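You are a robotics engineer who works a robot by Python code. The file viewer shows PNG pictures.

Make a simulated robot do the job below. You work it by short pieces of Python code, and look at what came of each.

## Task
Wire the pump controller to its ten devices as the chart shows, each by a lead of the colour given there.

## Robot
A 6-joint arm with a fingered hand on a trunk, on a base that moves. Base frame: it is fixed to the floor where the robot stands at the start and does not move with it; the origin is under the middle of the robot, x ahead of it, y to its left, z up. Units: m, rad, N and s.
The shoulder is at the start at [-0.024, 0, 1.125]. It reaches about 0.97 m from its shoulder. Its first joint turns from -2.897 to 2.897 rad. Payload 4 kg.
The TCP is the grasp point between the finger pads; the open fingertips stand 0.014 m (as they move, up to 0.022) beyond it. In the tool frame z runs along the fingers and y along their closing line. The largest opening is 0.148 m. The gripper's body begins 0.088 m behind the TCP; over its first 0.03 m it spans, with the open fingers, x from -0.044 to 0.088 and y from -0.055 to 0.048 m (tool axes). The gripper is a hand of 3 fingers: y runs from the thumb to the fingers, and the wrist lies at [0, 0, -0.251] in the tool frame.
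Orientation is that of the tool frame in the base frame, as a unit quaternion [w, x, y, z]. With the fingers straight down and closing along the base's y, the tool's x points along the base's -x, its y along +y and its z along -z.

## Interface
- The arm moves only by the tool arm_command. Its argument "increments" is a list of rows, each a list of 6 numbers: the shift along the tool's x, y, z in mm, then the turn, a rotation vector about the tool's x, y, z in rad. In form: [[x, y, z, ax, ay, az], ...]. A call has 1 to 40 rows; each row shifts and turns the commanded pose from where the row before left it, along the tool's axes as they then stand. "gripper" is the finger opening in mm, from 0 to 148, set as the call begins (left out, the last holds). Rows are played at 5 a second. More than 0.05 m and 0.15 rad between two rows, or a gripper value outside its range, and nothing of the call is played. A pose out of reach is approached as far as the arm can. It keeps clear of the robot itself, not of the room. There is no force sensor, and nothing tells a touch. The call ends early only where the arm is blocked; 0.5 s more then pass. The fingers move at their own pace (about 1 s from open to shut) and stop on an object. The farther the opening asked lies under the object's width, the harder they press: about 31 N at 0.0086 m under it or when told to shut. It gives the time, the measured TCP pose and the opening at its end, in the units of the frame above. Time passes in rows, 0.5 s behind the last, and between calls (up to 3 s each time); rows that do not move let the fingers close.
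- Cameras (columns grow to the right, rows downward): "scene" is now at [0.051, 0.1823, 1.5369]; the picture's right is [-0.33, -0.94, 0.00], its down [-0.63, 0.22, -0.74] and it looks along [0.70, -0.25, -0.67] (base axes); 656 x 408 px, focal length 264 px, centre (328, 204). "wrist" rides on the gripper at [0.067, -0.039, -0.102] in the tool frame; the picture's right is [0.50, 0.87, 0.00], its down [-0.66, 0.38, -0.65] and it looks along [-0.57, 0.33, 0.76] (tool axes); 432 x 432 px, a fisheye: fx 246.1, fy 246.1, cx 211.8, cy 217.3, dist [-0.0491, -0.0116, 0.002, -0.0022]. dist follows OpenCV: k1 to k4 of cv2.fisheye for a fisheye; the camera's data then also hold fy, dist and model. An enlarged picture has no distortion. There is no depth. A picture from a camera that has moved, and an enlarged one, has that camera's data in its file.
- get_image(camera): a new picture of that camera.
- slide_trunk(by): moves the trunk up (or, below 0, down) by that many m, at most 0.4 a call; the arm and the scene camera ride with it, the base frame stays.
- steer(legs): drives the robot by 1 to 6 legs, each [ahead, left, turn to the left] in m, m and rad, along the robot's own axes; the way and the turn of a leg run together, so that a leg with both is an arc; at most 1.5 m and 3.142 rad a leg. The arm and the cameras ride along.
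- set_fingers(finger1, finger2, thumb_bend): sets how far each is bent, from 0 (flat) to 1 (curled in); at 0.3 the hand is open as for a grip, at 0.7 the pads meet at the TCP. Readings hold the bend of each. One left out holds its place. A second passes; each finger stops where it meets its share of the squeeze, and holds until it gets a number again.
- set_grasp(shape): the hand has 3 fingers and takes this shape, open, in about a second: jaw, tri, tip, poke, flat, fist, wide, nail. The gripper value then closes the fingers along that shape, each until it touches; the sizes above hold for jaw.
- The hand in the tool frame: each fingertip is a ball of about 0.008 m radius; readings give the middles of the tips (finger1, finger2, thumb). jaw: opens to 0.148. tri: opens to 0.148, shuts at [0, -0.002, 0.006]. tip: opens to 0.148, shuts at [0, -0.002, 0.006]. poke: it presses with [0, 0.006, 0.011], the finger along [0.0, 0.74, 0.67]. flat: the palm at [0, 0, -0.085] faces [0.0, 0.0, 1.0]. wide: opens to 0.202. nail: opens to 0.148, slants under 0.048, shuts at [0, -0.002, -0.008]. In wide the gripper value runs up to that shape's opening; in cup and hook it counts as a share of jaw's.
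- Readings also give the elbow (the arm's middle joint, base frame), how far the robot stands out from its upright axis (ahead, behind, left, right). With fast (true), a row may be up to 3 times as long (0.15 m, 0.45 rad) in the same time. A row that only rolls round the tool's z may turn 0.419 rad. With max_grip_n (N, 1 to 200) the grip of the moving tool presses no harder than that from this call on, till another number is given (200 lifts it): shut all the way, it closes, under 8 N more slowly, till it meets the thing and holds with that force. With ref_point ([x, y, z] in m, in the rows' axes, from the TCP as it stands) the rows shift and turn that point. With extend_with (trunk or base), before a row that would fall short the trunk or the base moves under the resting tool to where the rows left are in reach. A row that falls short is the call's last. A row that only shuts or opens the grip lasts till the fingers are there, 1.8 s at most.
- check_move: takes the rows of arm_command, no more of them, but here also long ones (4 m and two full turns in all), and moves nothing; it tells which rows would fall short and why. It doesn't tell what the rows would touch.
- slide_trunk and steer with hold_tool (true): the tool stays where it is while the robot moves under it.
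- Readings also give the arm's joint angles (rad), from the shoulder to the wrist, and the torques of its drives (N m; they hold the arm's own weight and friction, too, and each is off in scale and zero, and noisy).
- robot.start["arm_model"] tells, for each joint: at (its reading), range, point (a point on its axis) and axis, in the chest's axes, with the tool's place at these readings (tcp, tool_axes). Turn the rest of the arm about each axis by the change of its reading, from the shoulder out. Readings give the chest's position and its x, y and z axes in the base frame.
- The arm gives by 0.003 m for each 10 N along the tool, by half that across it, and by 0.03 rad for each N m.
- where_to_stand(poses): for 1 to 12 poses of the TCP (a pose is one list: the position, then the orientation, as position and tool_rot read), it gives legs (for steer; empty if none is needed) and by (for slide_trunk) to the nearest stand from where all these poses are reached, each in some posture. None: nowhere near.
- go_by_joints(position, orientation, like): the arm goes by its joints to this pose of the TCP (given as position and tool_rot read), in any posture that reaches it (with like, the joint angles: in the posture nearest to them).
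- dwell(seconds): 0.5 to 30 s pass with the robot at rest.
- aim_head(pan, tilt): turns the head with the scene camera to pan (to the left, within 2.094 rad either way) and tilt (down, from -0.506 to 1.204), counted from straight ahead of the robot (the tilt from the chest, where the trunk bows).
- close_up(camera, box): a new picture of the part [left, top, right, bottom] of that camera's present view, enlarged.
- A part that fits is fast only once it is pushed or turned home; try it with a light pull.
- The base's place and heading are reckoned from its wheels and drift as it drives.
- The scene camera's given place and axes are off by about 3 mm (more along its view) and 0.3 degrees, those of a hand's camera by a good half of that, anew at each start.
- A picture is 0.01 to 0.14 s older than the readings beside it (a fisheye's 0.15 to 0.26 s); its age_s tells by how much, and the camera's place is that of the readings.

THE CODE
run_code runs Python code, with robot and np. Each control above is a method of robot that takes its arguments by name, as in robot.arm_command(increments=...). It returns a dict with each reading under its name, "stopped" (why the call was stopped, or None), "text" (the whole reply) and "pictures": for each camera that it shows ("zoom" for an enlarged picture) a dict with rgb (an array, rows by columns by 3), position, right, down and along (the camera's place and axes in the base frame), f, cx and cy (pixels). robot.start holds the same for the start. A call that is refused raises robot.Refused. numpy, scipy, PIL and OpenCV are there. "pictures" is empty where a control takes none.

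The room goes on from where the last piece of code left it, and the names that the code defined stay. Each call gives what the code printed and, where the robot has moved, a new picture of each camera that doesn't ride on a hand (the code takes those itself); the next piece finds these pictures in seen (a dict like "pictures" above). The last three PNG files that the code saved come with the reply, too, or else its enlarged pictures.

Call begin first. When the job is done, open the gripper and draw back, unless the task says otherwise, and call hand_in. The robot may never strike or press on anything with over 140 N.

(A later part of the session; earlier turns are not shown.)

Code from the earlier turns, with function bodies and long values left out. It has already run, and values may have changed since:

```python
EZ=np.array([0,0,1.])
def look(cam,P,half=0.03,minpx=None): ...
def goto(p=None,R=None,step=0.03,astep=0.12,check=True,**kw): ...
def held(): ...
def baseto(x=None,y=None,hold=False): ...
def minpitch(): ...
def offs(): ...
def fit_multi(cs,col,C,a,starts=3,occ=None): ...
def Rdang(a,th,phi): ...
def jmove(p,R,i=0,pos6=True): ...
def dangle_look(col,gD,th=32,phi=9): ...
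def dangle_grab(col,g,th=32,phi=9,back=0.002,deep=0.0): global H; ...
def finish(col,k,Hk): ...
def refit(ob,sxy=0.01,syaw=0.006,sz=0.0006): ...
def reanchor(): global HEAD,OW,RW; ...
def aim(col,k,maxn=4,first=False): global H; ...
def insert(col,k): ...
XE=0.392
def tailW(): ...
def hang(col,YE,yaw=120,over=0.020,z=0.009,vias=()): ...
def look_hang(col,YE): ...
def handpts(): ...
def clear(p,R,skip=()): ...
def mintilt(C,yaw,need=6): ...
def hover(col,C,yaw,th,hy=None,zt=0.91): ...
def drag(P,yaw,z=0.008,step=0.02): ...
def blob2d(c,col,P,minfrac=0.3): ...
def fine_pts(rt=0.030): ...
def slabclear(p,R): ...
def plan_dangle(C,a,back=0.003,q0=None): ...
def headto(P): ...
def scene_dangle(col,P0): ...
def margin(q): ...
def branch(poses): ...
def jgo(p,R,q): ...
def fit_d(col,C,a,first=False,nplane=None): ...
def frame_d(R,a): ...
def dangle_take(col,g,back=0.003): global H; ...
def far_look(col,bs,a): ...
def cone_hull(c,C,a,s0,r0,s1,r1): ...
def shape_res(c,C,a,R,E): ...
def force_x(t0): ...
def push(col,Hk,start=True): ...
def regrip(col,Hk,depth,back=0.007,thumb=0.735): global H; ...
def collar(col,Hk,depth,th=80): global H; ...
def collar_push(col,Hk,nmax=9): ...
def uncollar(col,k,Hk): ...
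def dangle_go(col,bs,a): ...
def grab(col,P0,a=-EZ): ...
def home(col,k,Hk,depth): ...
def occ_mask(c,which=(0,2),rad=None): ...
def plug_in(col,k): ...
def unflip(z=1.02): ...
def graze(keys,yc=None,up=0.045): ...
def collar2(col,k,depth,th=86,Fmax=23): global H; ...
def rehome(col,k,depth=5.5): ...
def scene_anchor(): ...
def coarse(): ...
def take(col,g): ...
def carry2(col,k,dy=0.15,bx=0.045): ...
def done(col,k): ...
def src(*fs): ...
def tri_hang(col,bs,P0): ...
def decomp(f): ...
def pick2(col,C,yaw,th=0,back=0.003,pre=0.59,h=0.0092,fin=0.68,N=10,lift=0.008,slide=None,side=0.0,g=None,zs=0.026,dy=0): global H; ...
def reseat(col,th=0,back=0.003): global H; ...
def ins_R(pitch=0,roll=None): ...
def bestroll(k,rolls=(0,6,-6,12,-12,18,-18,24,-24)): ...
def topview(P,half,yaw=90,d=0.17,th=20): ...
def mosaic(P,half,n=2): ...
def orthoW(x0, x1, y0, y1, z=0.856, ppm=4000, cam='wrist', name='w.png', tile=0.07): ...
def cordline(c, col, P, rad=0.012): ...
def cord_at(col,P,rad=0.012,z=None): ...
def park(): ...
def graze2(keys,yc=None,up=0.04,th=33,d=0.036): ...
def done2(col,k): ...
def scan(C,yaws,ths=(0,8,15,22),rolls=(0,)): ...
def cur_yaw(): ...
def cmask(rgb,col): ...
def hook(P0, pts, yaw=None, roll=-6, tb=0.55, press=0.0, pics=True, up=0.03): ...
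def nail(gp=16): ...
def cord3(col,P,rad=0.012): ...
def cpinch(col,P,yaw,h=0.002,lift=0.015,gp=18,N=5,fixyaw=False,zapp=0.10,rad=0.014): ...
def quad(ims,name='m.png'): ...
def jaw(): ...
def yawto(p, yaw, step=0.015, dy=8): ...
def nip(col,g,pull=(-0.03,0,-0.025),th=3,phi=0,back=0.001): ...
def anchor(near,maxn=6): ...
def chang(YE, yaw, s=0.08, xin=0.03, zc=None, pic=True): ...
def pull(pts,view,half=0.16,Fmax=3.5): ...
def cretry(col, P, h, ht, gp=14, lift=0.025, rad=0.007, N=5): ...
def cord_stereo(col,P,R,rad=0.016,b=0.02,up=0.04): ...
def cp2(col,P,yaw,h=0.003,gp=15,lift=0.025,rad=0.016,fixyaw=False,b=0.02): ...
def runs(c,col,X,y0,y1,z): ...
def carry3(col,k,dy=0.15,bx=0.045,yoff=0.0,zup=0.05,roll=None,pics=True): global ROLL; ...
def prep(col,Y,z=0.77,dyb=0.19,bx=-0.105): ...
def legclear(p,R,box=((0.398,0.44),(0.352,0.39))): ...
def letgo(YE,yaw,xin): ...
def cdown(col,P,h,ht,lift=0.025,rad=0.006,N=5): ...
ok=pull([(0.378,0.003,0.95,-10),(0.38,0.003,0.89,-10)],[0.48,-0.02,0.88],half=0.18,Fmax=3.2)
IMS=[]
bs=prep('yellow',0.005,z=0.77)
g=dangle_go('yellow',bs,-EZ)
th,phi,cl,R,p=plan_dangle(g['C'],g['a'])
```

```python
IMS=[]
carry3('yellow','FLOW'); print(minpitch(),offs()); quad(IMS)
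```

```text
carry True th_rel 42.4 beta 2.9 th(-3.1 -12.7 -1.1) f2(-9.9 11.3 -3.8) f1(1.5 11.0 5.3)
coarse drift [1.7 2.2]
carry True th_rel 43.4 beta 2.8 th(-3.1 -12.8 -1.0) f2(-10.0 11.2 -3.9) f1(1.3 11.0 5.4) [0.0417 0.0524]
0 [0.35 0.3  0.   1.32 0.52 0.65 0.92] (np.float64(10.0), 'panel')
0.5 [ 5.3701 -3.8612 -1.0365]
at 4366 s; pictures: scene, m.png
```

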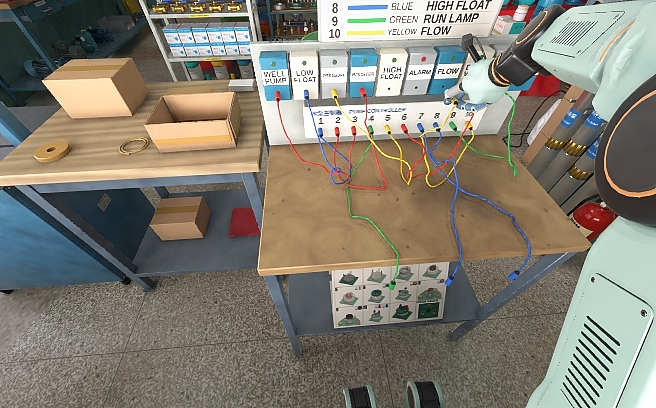

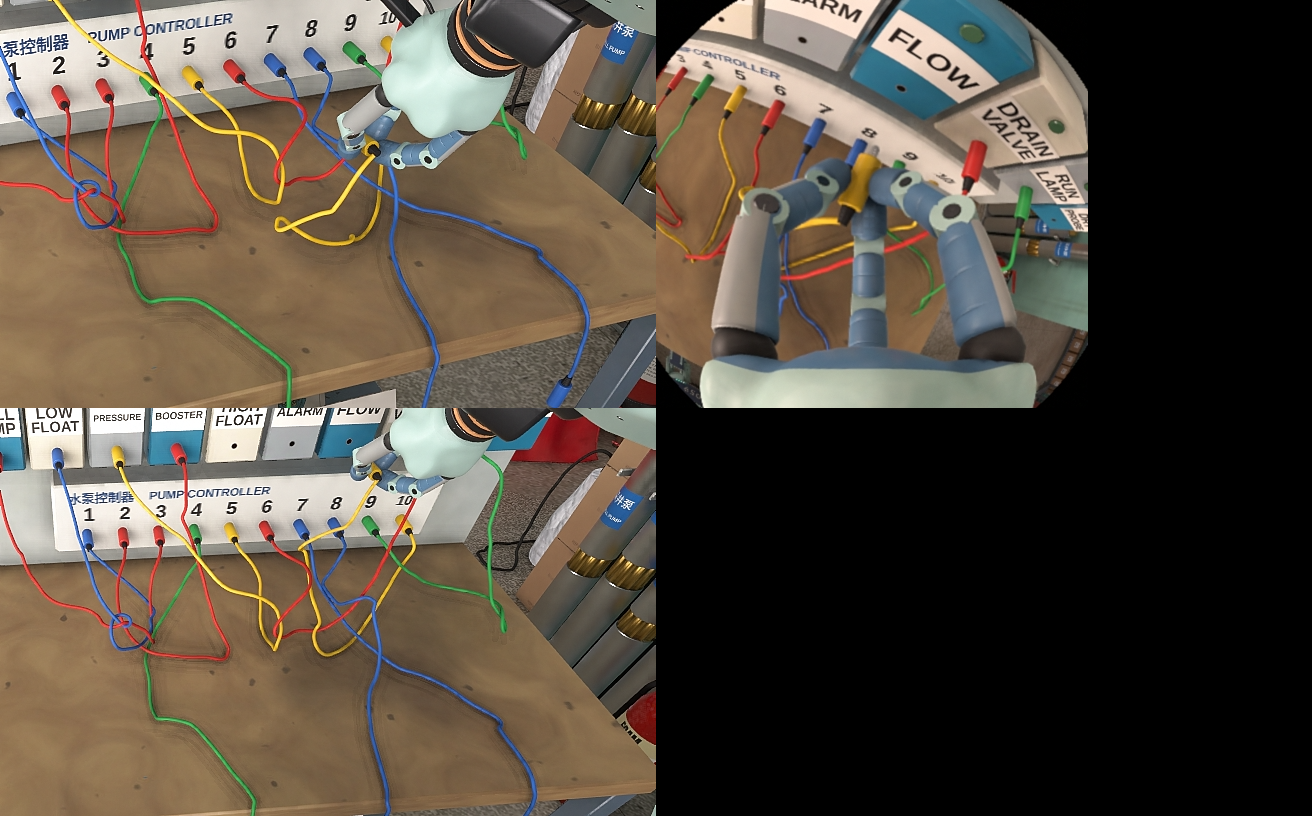

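```python
IMS=[]
ok,Hk=plug_in('yellow','FLOW'); print(ok); ROLL=0
if ok: done2('yellow','FLOW')
quad(IMS[-4:])
```

```text
aim True 114/124 ['FLOW', 'ALARM'] [ 5.2  1.9  0.2 10.3] res 0.2 tip [-46.4  -1.3  -0.5] ang [-0.6  0. ] th 43.9
aim True 118/128 ['FLOW'] [-1.9 -0.2 -0.2 -0.2] res 0.1 tip [-8.8  0.3 -0.4] ang [-0.2  0.2] th 44.3
  push True tip [1.3 0.1 1. ] ang [-0.3  1.2] F 0.5 ex -1.9 slip 0.1 gap 21.7
  push True tip [3.5 0.1 0.6] ang [-0.2  0.8] F 2.6 ex -2.1 slip 0.2 gap 19.4
  push True tip [ 4.6 -0.3  1.2] ang [0.3 0.4] F 4.6 ex -3.0 slip 0.7 gap 17.8
  push True tip [ 6.  -0.8  1.5] ang [ 0.3 -0. ] F 6.3 ex -4.0 slip 0.9 gap 16.3
  push True tip [ 5.8 -0.8  1.3] ang [-0.4 -0.8] F 7.2 ex -4.6 slip 2.9 gap 15.8
  push True tip [ 6.2 -0.2  0.8] ang [-0.3 -0.8] F 3.8 ex -4.1 slip 5.5 gap 12.9
  push True tip [7.6 0.2 1.4] ang [-0.2 -0.5] F 5.5 ex -3.8 slip 7.0 gap 11.1
  push True tip [7.2 0.3 1.5] ang [-1.1 -1.4] F 6.3 ex -3.7 slip 9.9 gap 9.3
('in', np.float64(7.237465614540436))
 loose True [ 5.8 -0.4  0.3] [-0.9  0.5]
  0N/42.6 1N/41.0 3N/39.7 8N/39.4 11N/36.9 13N/33.8 18N/33.6 wig 15N/33.4 17N/33.0 26N/31.9
final True 130 [9.2 0.5 0.5] [ 1.    0.05 -0.  ]
True
0.036 (np.float64(9.3), 'panel')
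at 4403 s; pictures: scene, m.png
```

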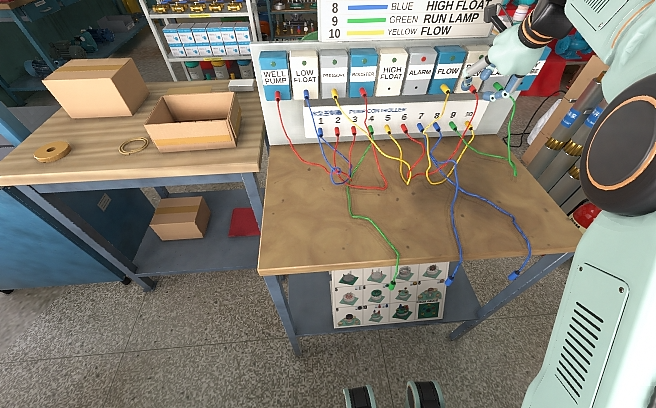

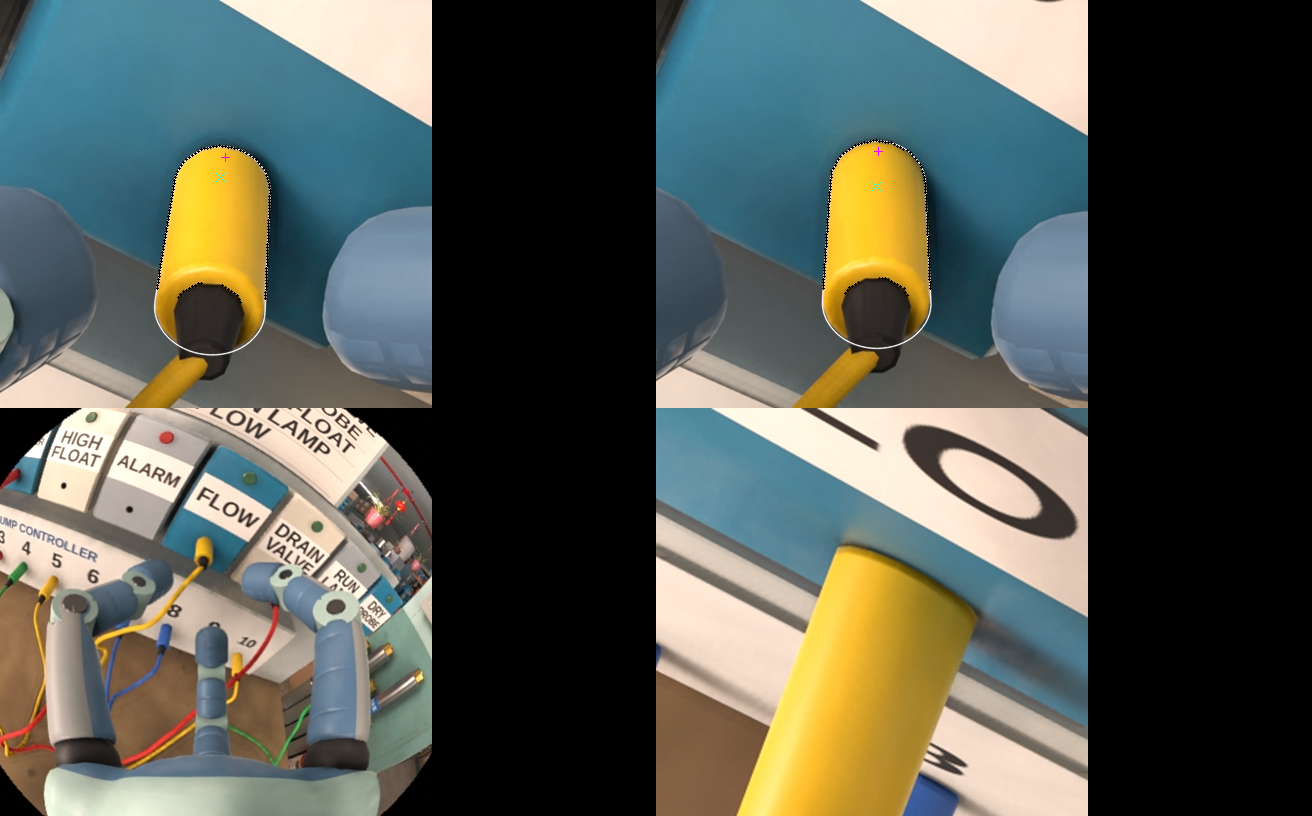

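```python
IMS=[]; GDARK=False; ROLL=0
goto([0.58,-0.10,1.08])
bs=prep('blue',-0.06,z=0.77)
bs['P']=bs['o']+bs['d']*((XE-0.02)-bs['o'][0])/bs['d'][0]
g=dangle_go('blue',bs,-EZ); print(g['C'],g['a'],g.get('ok')); th,phi,cl,R,p=plan_dangle(g['C'],g['a']); print(th,phi,cl)
if g.get('ok') and cl>1.5:
    r=take('blue',g); print(held(),offs())
quad(IMS[-4:])
```

```text
[-0.1045  0.1292] [ 0.367  -0.051   0.7648] [ 0.4292 -0.0221  1.0783]
 plan 37 0 19.9 margin 0.11 [ 0.56  0.24  0.    2.46 -0.75 -0.78 -1.24]
 tri [ 0.3815 -0.0646  0.7455] miss 1.8 [ 0.01 -0.01 -1.  ]
 fit True [ 0.3781 -0.0649  0.7493] [-0.02 -0.01 -1.  ] 150/159 standoff 13.9
[ 0.3781 -0.0649  0.7493] [-0.0221 -0.0052 -0.9997] True
37 0 14.339811695394873
 plan 37 0 14.3
 fit True [ 0.3777 -0.0644  0.7491] [-0.01 -0.   -1.  ] 165/183 standoff 14.3
 in True th_rel 35.8 beta 1.6 th(-3.4 -14.4 0.7) f2(-8.4 15.5 -2.0) f1(3.9 15.3 6.2) [-0.7  0.7 -0.3]
 closed True th_rel 36.8 beta 6.8 th(-1.6 -13.0 -3.0) f2(-8.0 11.4 -4.1) f1(2.4 12.0 5.8)
True [ 5.8174 -4.1275 -3.0202]
at 4434 s; pictures: scene, m.png
```

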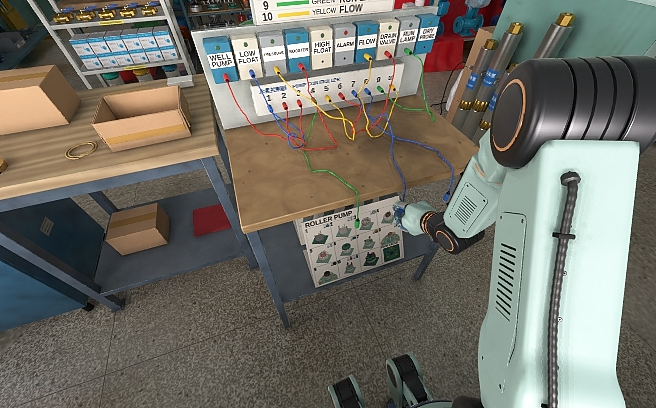

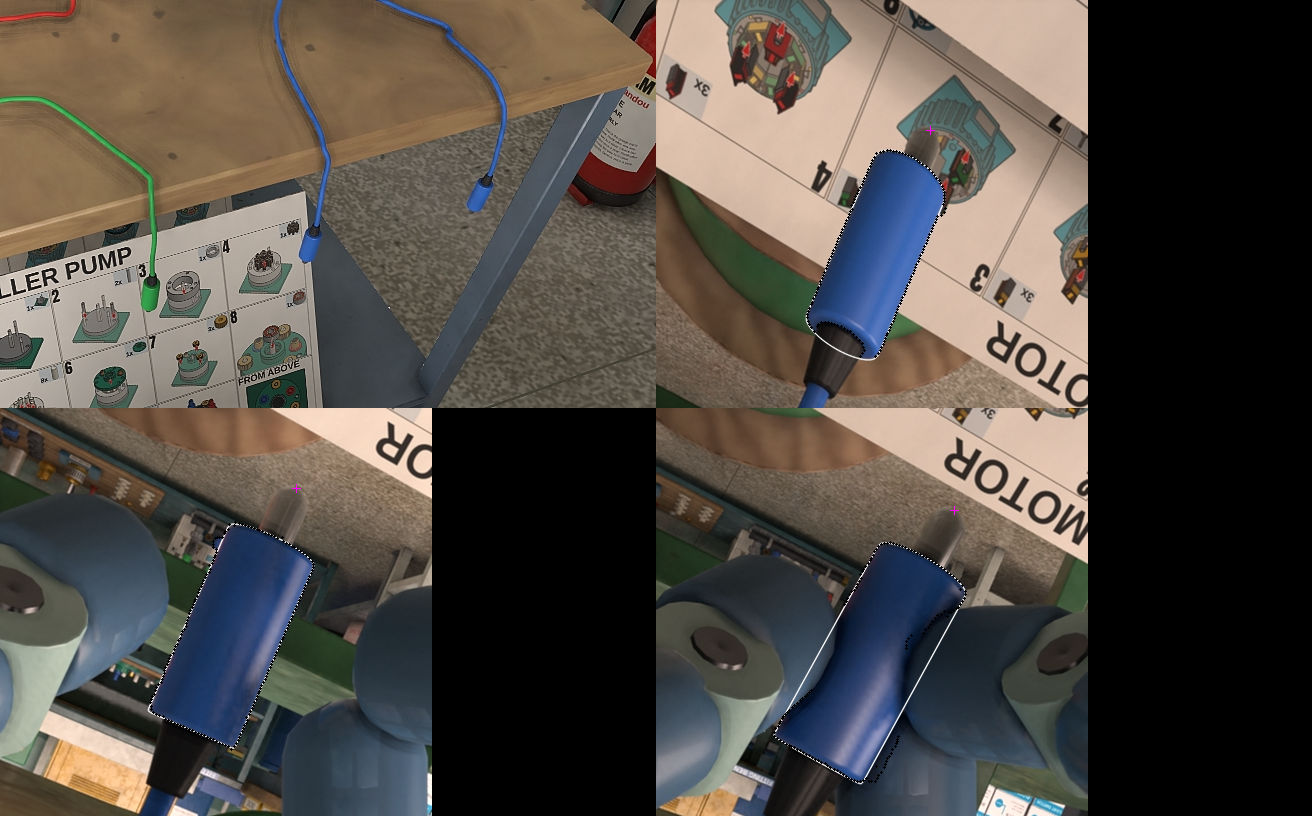

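```python
IMS=[]
carry3('blue','HIGH FLOAT'); print(minpitch(),offs()); IMS.append(look('wrist',[0.67,-0.11,0.89],0.09)); quad(IMS)
```

```text
carry True th_rel 37.1 beta 8.1 th(-2.1 -12.6 -2.6) f2(-8.0 12.0 -3.8) f1(2.3 11.6 6.2)
coarse drift [-1.3  5.9]
carry True th_rel 37.1 beta 8.1 th(-2.1 -12.6 -2.6) f2(-8.1 11.9 -3.7) f1(2.2 11.6 6.3) [0.0444 0.2028]
0 [0.36 0.37 0.   1.16 0.46 0.84 0.92] (np.float64(2.6), 'panel')
1.6344947046422575 [ 6.2685 -3.7365 -2.5785]
at 4458 s; pictures: scene, m.png
```

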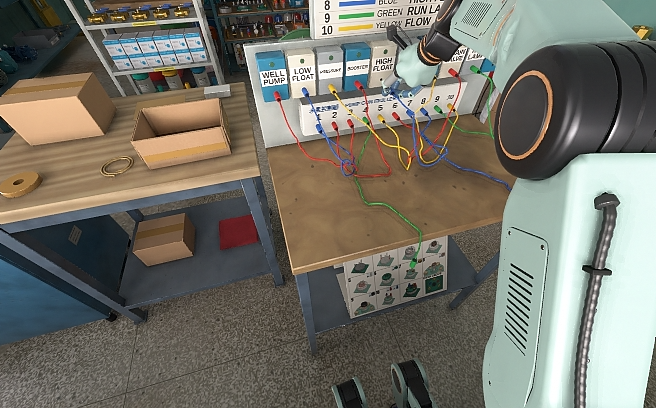

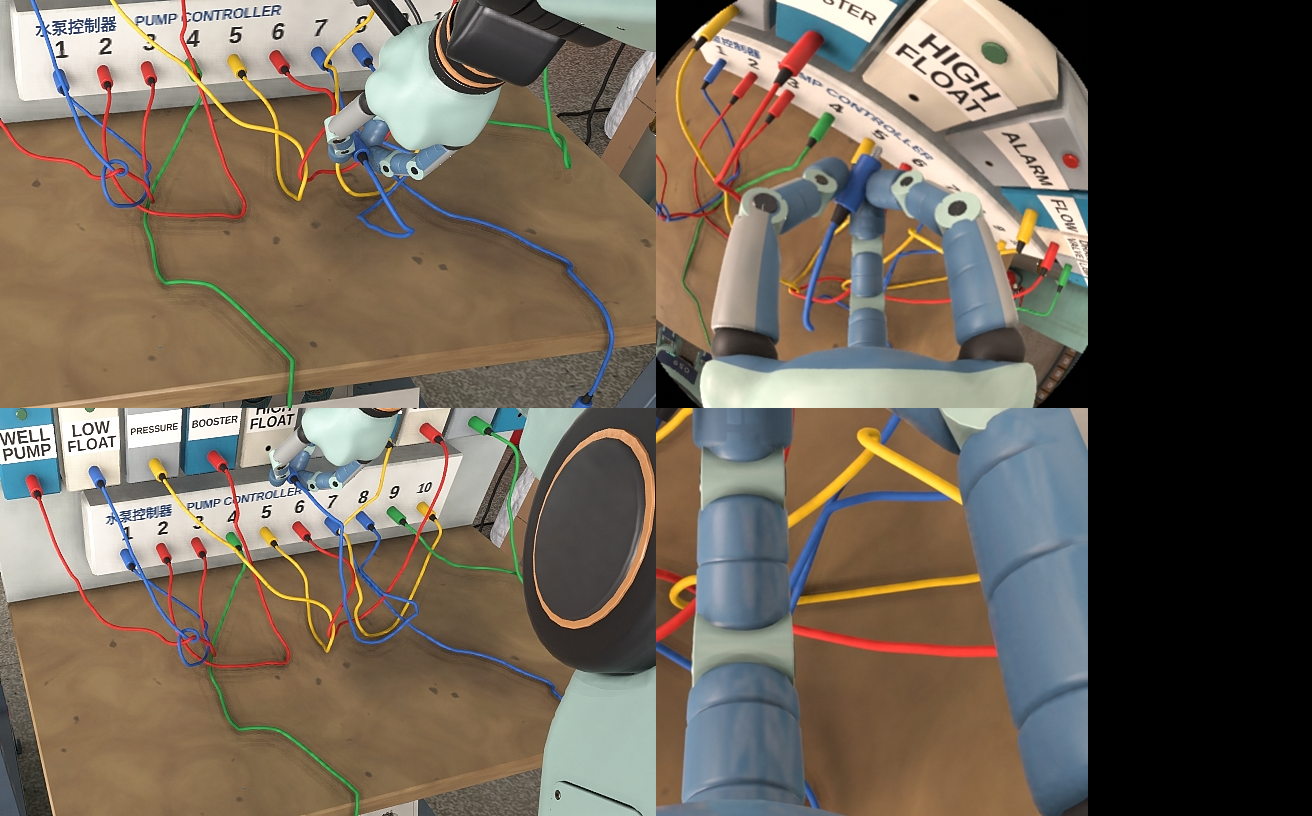

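```python
IMS=[]
ok,Hk=plug_in('blue','HIGH FLOAT'); print(ok); ROLL=0
if ok: done2('blue','HIGH FLOAT')
quad(IMS[-4:])
```

```text
aim True 95/130 ['HIGH FLOAT'] [ 1.8 -0.8  0.1 -0. ] res 0.0 tip [-41.1   2.3  -0. ] ang [0.2 0.9] th 37.7
aim True 90/134 ['HIGH FLOAT'] [-0.9  0.  -0.   0. ] res 0.0 tip [-7.9  0.3 -0.9] ang [0.  1.3] th 37.3
  push True tip [0.7 0.6 0.1] ang [0.2 0.3] F -0.0 ex 0.3 slip 0.1 gap 21.5
  push True tip [ 2.8 -0.7  0.8] ang [0.4 0.1] F 1.8 ex -0.0 slip 0.2 gap 19.3
  push True tip [2.9 0.7 0.7] ang [-0.2 -0.1] F 3.7 ex -2.1 slip 0.4 gap 19.3
  push True tip [5.5 0.8 0.5] ang [0.2 1.1] F 7.1 ex -1.5 slip 1.0 gap 17.8
  push True tip [ 6.1  0.7 -0.6] ang [ 0.1 -0. ] F 7.9 ex -2.5 slip 1.9 gap 16.5
  push True tip [ 5.5 -0.6  0.6] ang [-0.3 -0.3] F 7.9 ex -3.9 slip 3.5 gap 16.5
  push True tip [6.5 0.7 0.8] ang [-0.1 -1.7] F 9.1 ex -2.8 slip 6.1 gap 13.6
  push True tip [6.6 0.3 0.3] ang [-0.2 -2.7] F 9.7 ex -3.7 slip 7.6 gap 12.0
('in', np.float64(6.622563042163214))
 loose True [ 6.   0.9 -0.5] [-1.2  0.6]
  0N/42.4 -1N/39.9 3N/40.2 9N/40.2 10N/37.9 12N/38.5 13N/34.0 16N/33.4 wig 18N/33.8 22N/33.7 27N/33.6
final True 117 [9.  0.4 0.4] [1.   0.04 0.02]
True
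0.036 (np.float64(11.3), 'panel')
at 4496 s; pictures: scene, m.png
```

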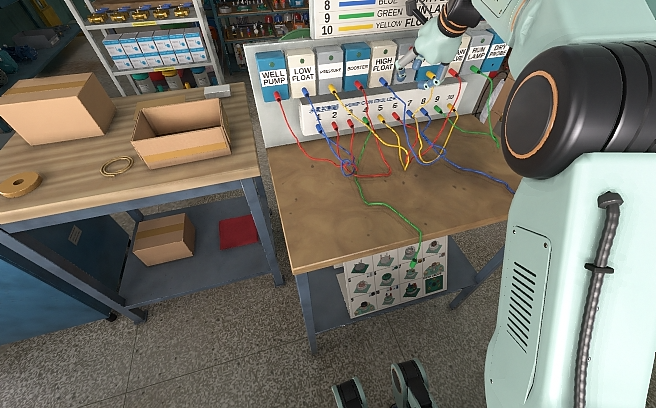

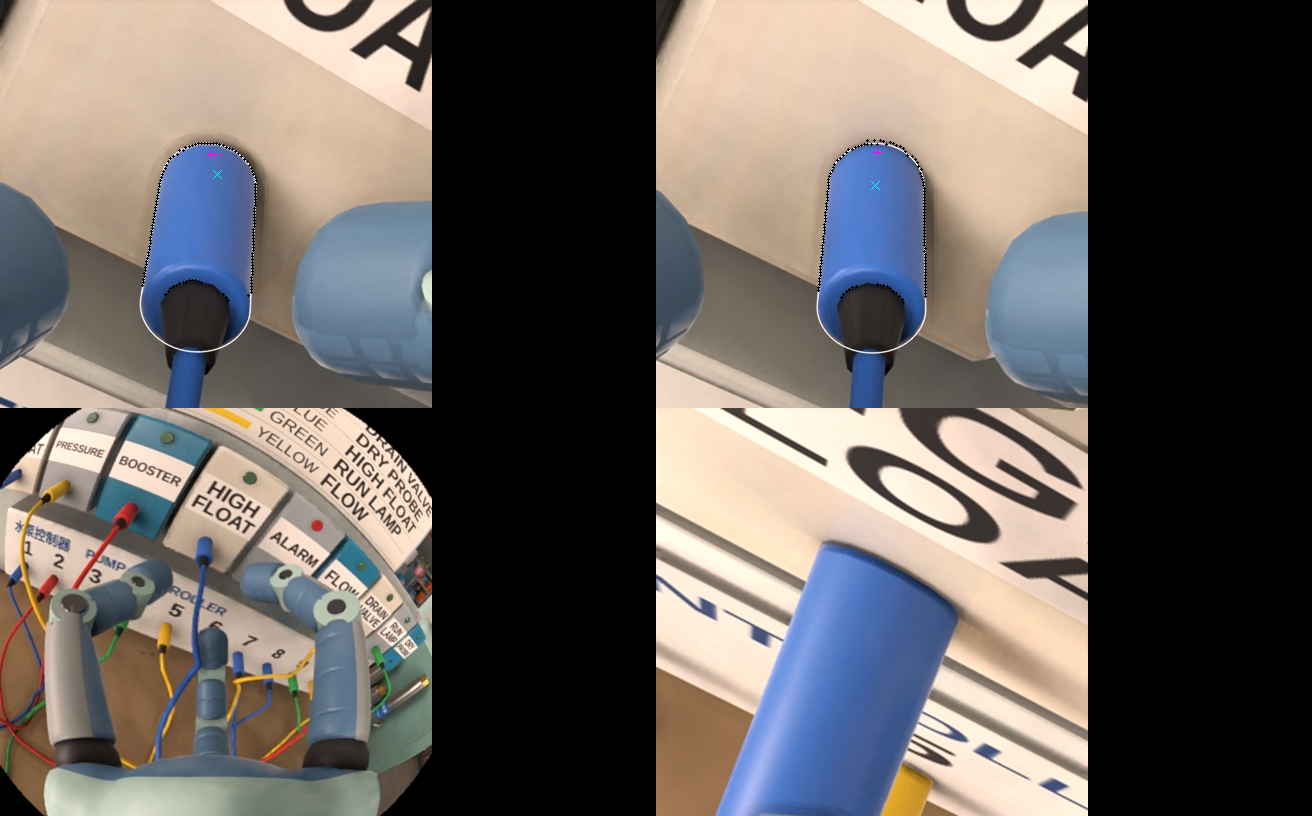

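```python
IMS=[]; GDARK=False; ROLL=0
goto([0.58,0.03,1.08])
bs=prep('green',0.075,z=0.76)
bs['P']=bs['o']+bs['d']*((XE-0.008)-bs['o'][0])/bs['d'][0]; print(bs['P'])
GDARK=True
g=dangle_go('green',bs,-EZ); print(g['C'],g['a'],g.get('ok')); th,phi,cl,R,p=plan_dangle(g['C'],g['a']); print(th,phi,cl)
quad(IMS[-4:])
```

```text
[-0.1059  0.2615] [0.367  0.0955 0.7562] [0.4312 0.0923 1.0788]
[0.384  0.081  0.7308]
 plan 37 0 24.9 margin 0.14 [ 0.53  0.33  0.    2.42 -0.67 -0.81 -1.31]
 tri [0.38   0.0835 0.7392] miss 2.2 [ 0.04 -0.01 -1.  ]
 fit True [0.3788 0.0831 0.7414] [-0.02 -0.01 -1.  ] 154/165 standoff 13.2
[0.3788 0.0831 0.7414] [-0.0235 -0.0067 -0.9997] True
37 0 15.731688201946078
at 4519 s; pictures: scene, m.png
```

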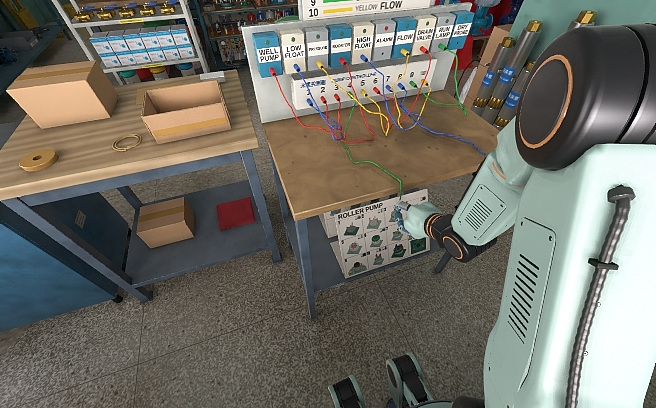

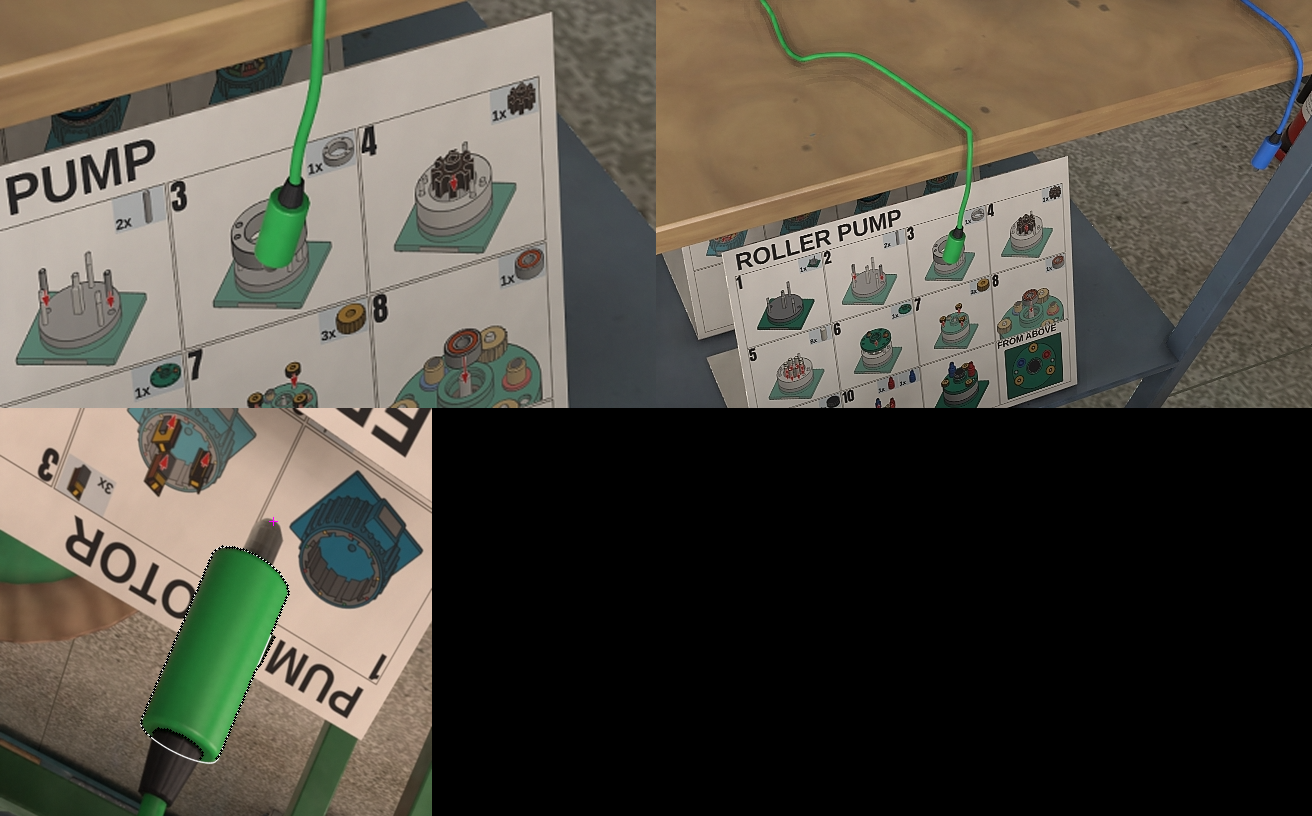

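```python
IMS=[]
r=take('green',g); print(held(),offs()); quad(IMS[-4:])
```

```text
plan 37 0 15.7
 fit True [0.3774 0.0828 0.7412] [-0. -0. -1.] 150/179 standoff 14.6
 in True th_rel 38.0 beta 0.5 th(-4.1 -16.1 -0.2) f2(-9.6 15.6 -3.4) f1(2.5 15.5 5.7) [-1.4 -0.5  0.7]
 closed True th_rel 32.3 beta -0.8 th(-4.1 -12.8 -0.3) f2(-12.9 13.3 -1.9) f1(-0.1 11.0 6.0)
True [ 6.0353 -1.9421 -0.3232]
at 4527 s; pictures: scene, m.png
```

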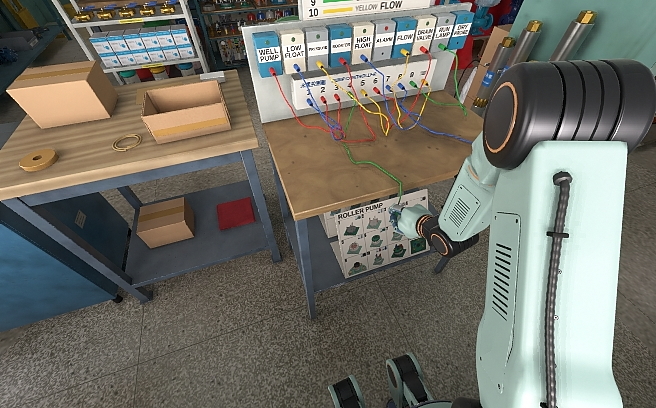

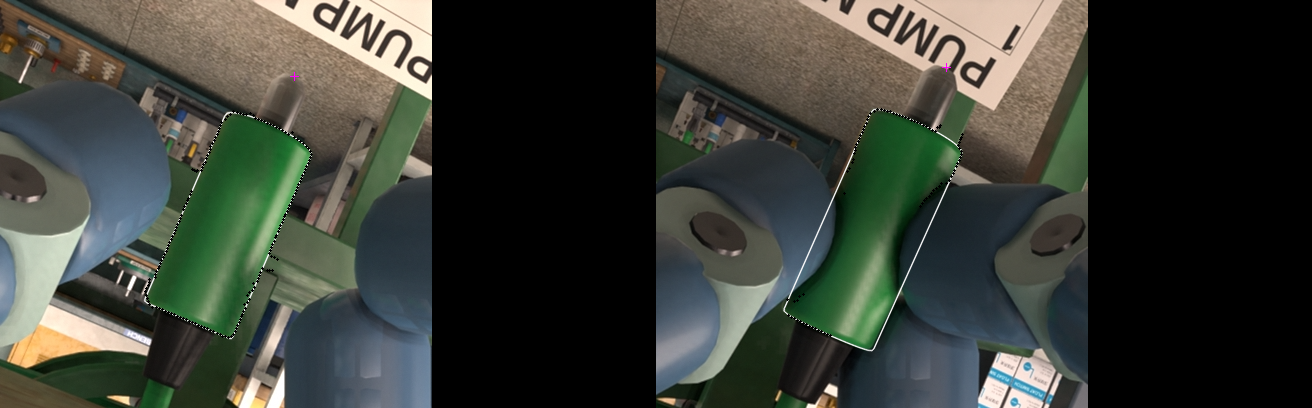

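```python
IMS=[]; GDARK=False
carry3('green','ALARM',zup=0.035); print(minpitch(),offs()); quad(IMS)
```

```text
carry True th_rel 30.6 beta -2.1 th(-3.6 -13.3 2.2) f2(-13.1 13.3 -0.8) f1(0.1 11.2 6.8)
coarse drift [-0.2  0.6]
carry True th_rel 30.1 beta -2.5 th(-3.5 -13.2 2.2) f2(-13.2 13.3 -0.7) f1(0.0 11.3 6.7) [0.0417 0.1265]
0 [0.31 0.36 0.   1.16 0.3  0.8  1.18] (np.float64(5.2), 'panel')
6.96841972262111 [ 6.7492 -0.7417  1.9668]
at 4551 s; pictures: scene, m.png
```

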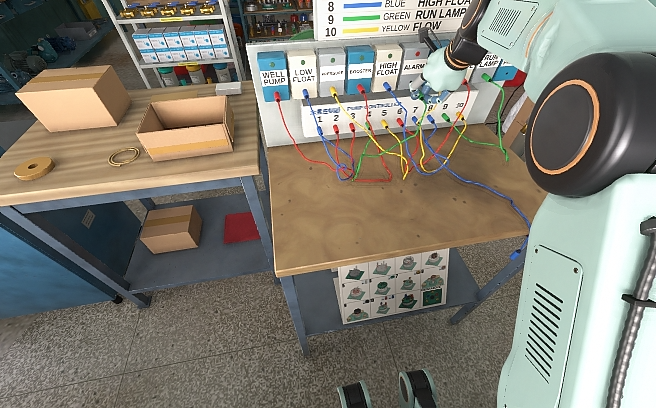

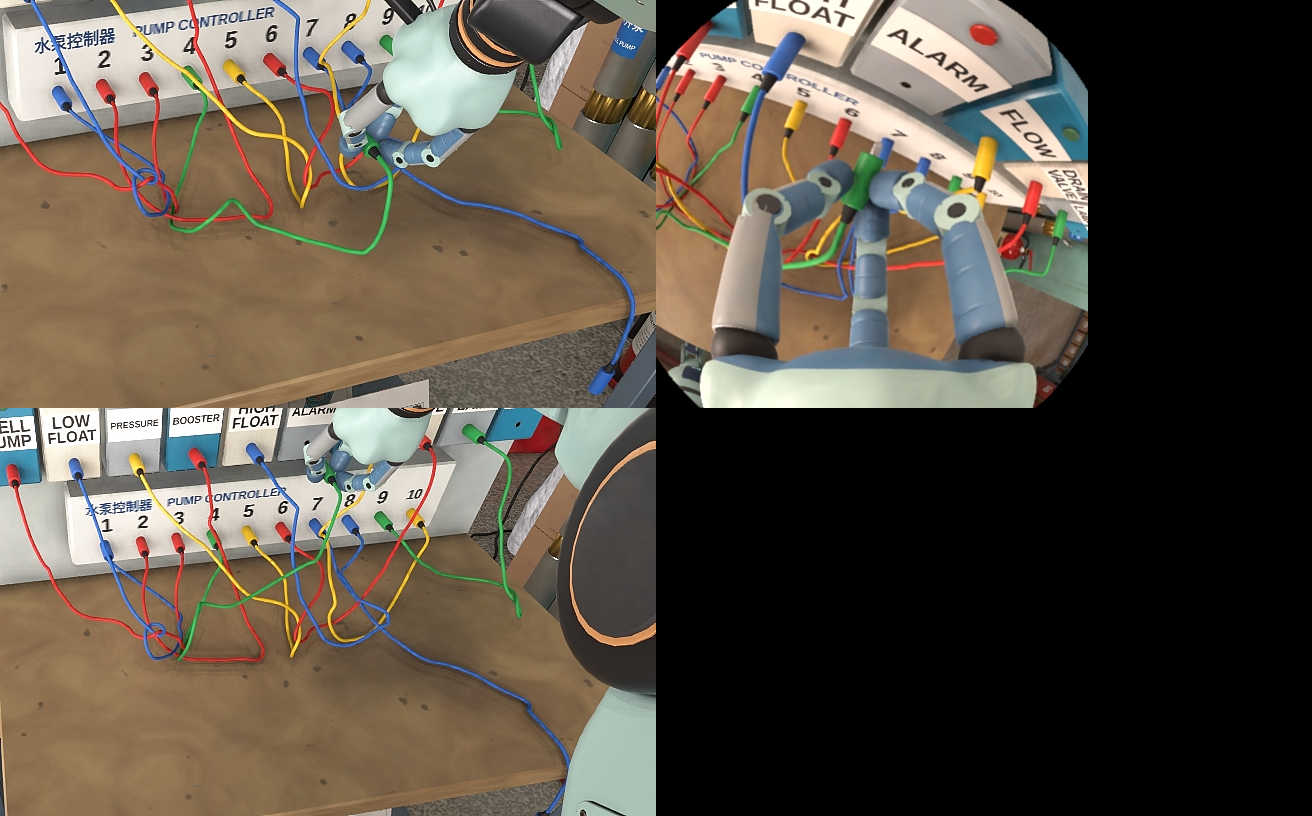

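```python
IMS=[]
ok,Hk=plug_in('green','ALARM'); print(ok); ROLL=0
if ok: done2('green','ALARM')
quad(IMS[-4:])
```

```text
aim True 109/119 ['ALARM'] [2.2 0.2 0.  0. ] res 0.0 tip [-41.7   0.1  -2.1] ang [0.4 6.9] th 30.2
aim True 106/119 ['ALARM'] [ 0.1 -0.2  0.   0. ] res 0.0 tip [-9.  -0.8  1.3] ang [-0.6  6.8] th 30.3
  push True tip [0.9 0.4 0.7] ang [-0.5  7.8] F 2.1 ex 0.5 slip 0.4 gap 25.0
  push True tip [ 2.9  0.7 -0.2] ang [-0.7  7.5] F 3.2 ex 0.0 slip 0.4 gap 23.0
  push True tip [ 3.3  0.1 -0.2] ang [-1.7  8.1] F 5.9 ex -1.2 slip 1.2 gap 21.7
  push True tip [ 4.7 -0.6  0.2] ang [-2.1  8.4] F 5.5 ex -0.8 slip 2.8 gap 20.0
  push True tip [4.2 0.1 0.8] ang [-2.   8.5] F 6.8 ex -1.9 slip 4.7 gap 18.6
  push True tip [4.3 1.  0.1] ang [-2.3  7.7] F 7.7 ex -3.0 slip 6.1 gap 17.2
  push True tip [ 6.1 -0.1 -0.4] ang [-2.6  8.7] F 7.9 ex -2.2 slip 7.5 gap 13.9
('in', np.float64(6.096260597333809))
 loose True [ 3.  -0.2  0.3] [-1.8  7.8]
  0N/43.0 3N/42.0 5N/40.9 8N/40.9 12N/38.9 17N/37.9 wig 16N/37.1 22N/36.6 24N/36.6
final True 150 [3.  1.3 0.6] [1.   0.05 0.08]
True
0.036 (np.float64(8.2), 'panel')
at 4589 s; pictures: scene, m.png
```

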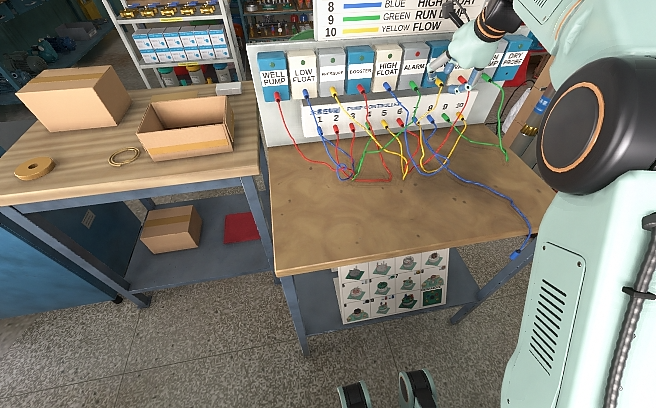

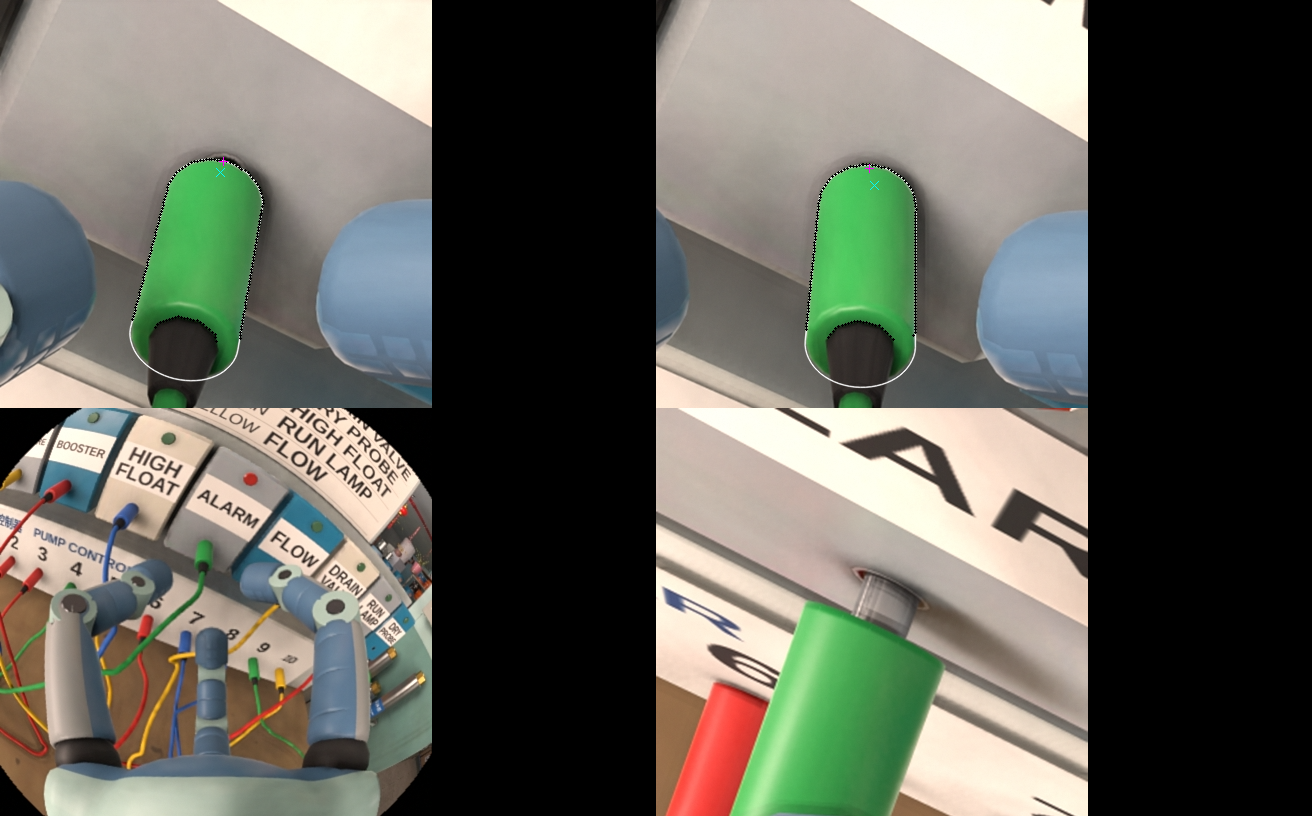

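```python
IMS=[]
rehome('green','ALARM',3.5); unflip(1.13); IMS.extend(graze2(['ALARM'])); quad(IMS[-4:])
```

```text
loose True [-2.2  2.5  3.4] [2.3 3.7]
  0N/44.1 -2N/40.7 1N/40.3 6N/39.4 11N/38.9 13N/35.9 16N/34.7 wig 13N/34.5 16N/34.1 21N/34.0 26N/33.5
final True 126 [ 7.6  0.2 -0.1] [1.   0.03 0.01]
0.036 (np.float64(8.2), 'panel')
at 4619 s; pictures: scene, m.png
```

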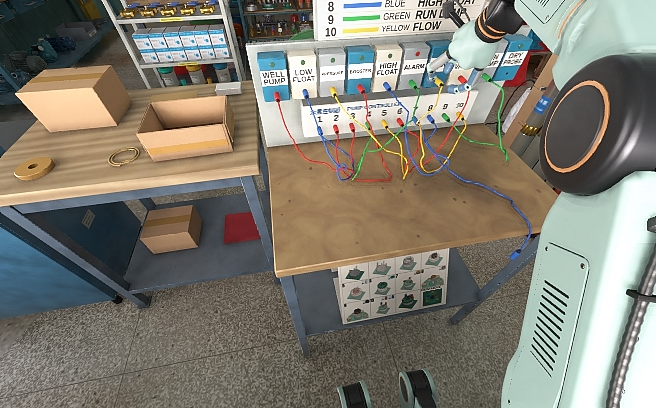

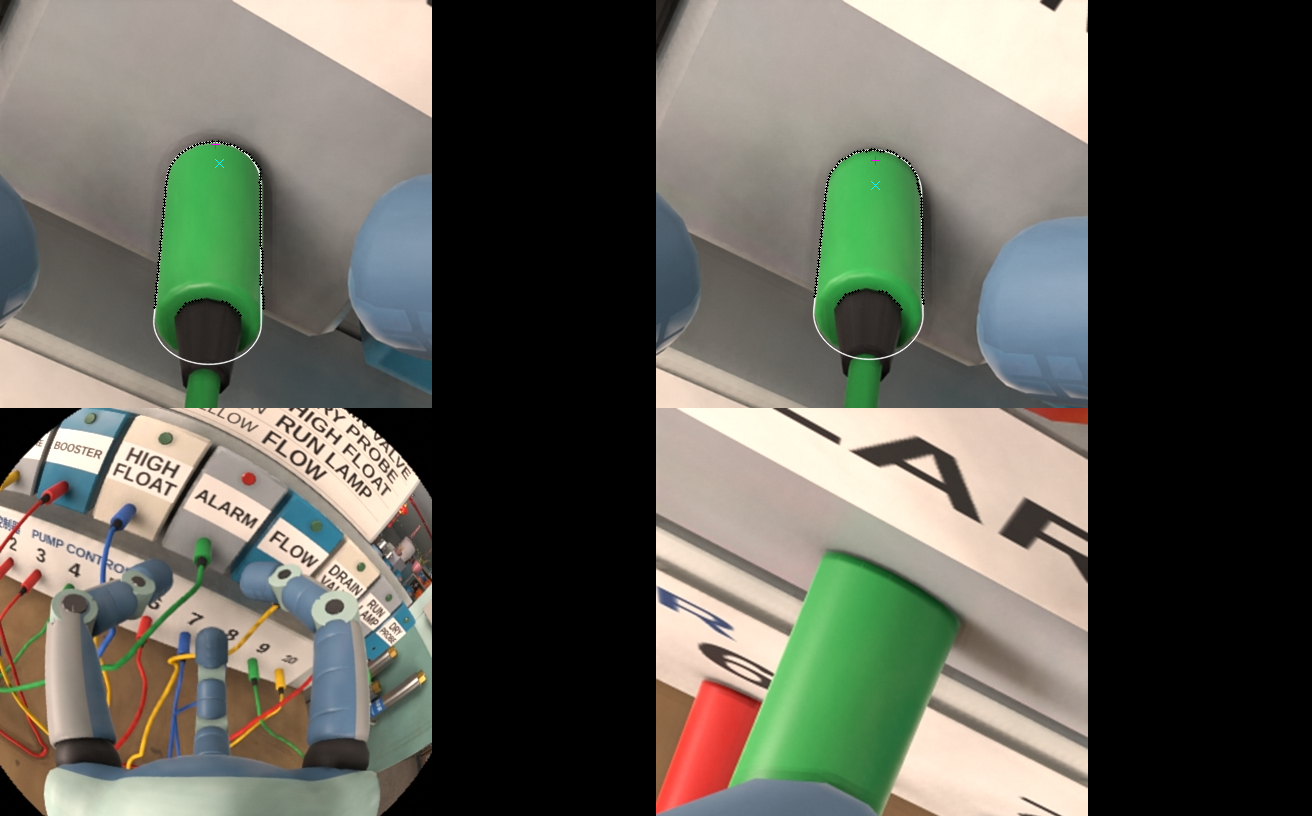

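```python
IMS=[]; GDARK=False; ROLL=0
goto([0.58,-0.05,1.08])
bs=prep('blue',-0.235,z=0.77)
bs['P']=bs['o']+bs['d']*((XE-0.025)-bs['o'][0])/bs['d'][0]
g=dangle_go('blue',bs,-EZ); print(g['C'],g['a'],g.get('ok')); th,phi,cl,R,p=plan_dangle(g['C'],g['a']); print(th,phi,cl)
if g.get('ok') and cl>1.5:
    r=take('blue',g); print(held(),offs())
quad(IMS[-4:])
```

```text
[-0.1037 -0.0473] [ 0.367  -0.2159  0.7745] [ 0.4354 -0.2219  1.0758]
 plan 37 0 18.0 margin 0.06 [ 0.54  0.16  0.    2.5  -0.74 -0.74 -1.21]
 tri [ 0.3879 -0.2345  0.7459] miss 1.6 [ 0.04 -0.02 -1.  ]
 fit True [ 0.3836 -0.2349  0.7508] [ 0.01  0.01 -1.  ] 146/152 standoff 8.4
[ 0.3836 -0.2349  0.7508] [ 0.0071  0.0064 -1.    ] True
37 0 10.628708105058804
 plan 37 0 10.6
 fit True [ 0.3851 -0.2352  0.7497] [-0.05 -0.01 -1.  ] 164/178 standoff 6.9
 in True th_rel 33.6 beta -1.2 th(-2.6 -15.9 1.2) f2(-9.5 14.7 -3.1) f1(2.9 14.5 4.9) [-1.  -0.8  0.1]
 closed True th_rel 36.5 beta 4.0 th(-3.4 -13.8 -2.4) f2(-8.7 10.9 -3.7) f1(4.0 9.9 5.5)
True [ 5.5085 -3.6677 -2.3714]
at 4651 s; pictures: scene, m.png
```

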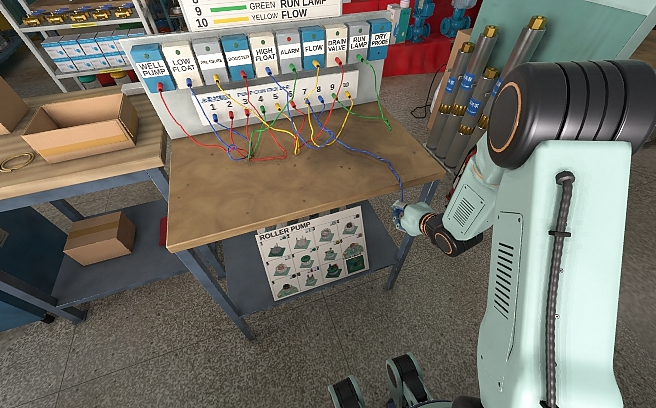

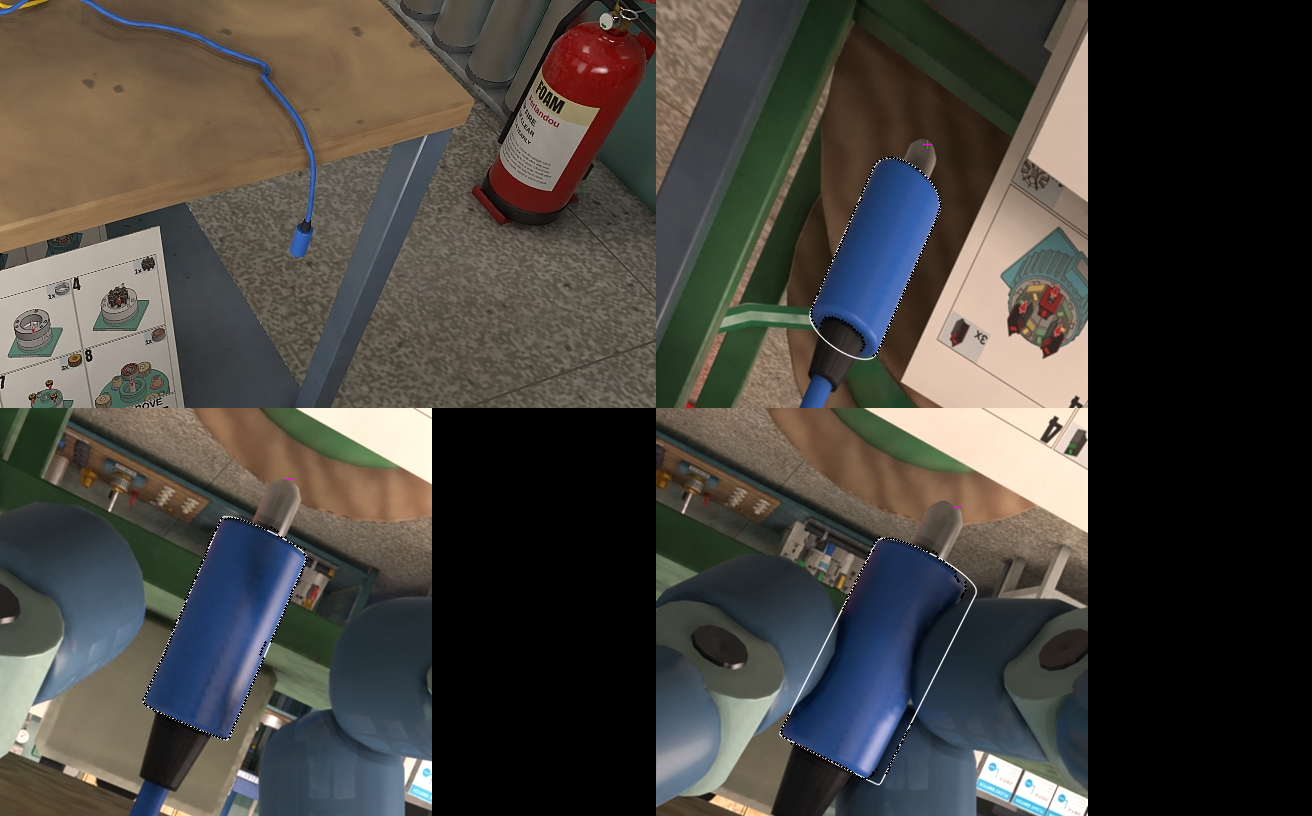

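```python
IMS=[]
carry3('blue','DRY PROBE',zup=0.035); print(minpitch(),offs()); quad(IMS)
```

```text
carry True th_rel 38.9 beta 6.4 th(-3.0 -11.3 -1.5) f2(-8.0 12.1 -4.6) f1(4.2 10.7 5.1)
coarse drift [-2.6  1.3]
carry True th_rel 39.4 beta 6.4 th(-3.1 -11.4 -1.5) f2(-8.1 12.1 -4.6) f1(3.8 12.8 4.7) [ 0.0443 -0.1647]
0 [0.36 0.37 0.   1.17 0.47 0.8  0.94] (np.float64(-2.8), 'panel')
0.5 [ 4.6853 -4.6052 -1.4528]
at 4676 s; pictures: scene, m.png
```

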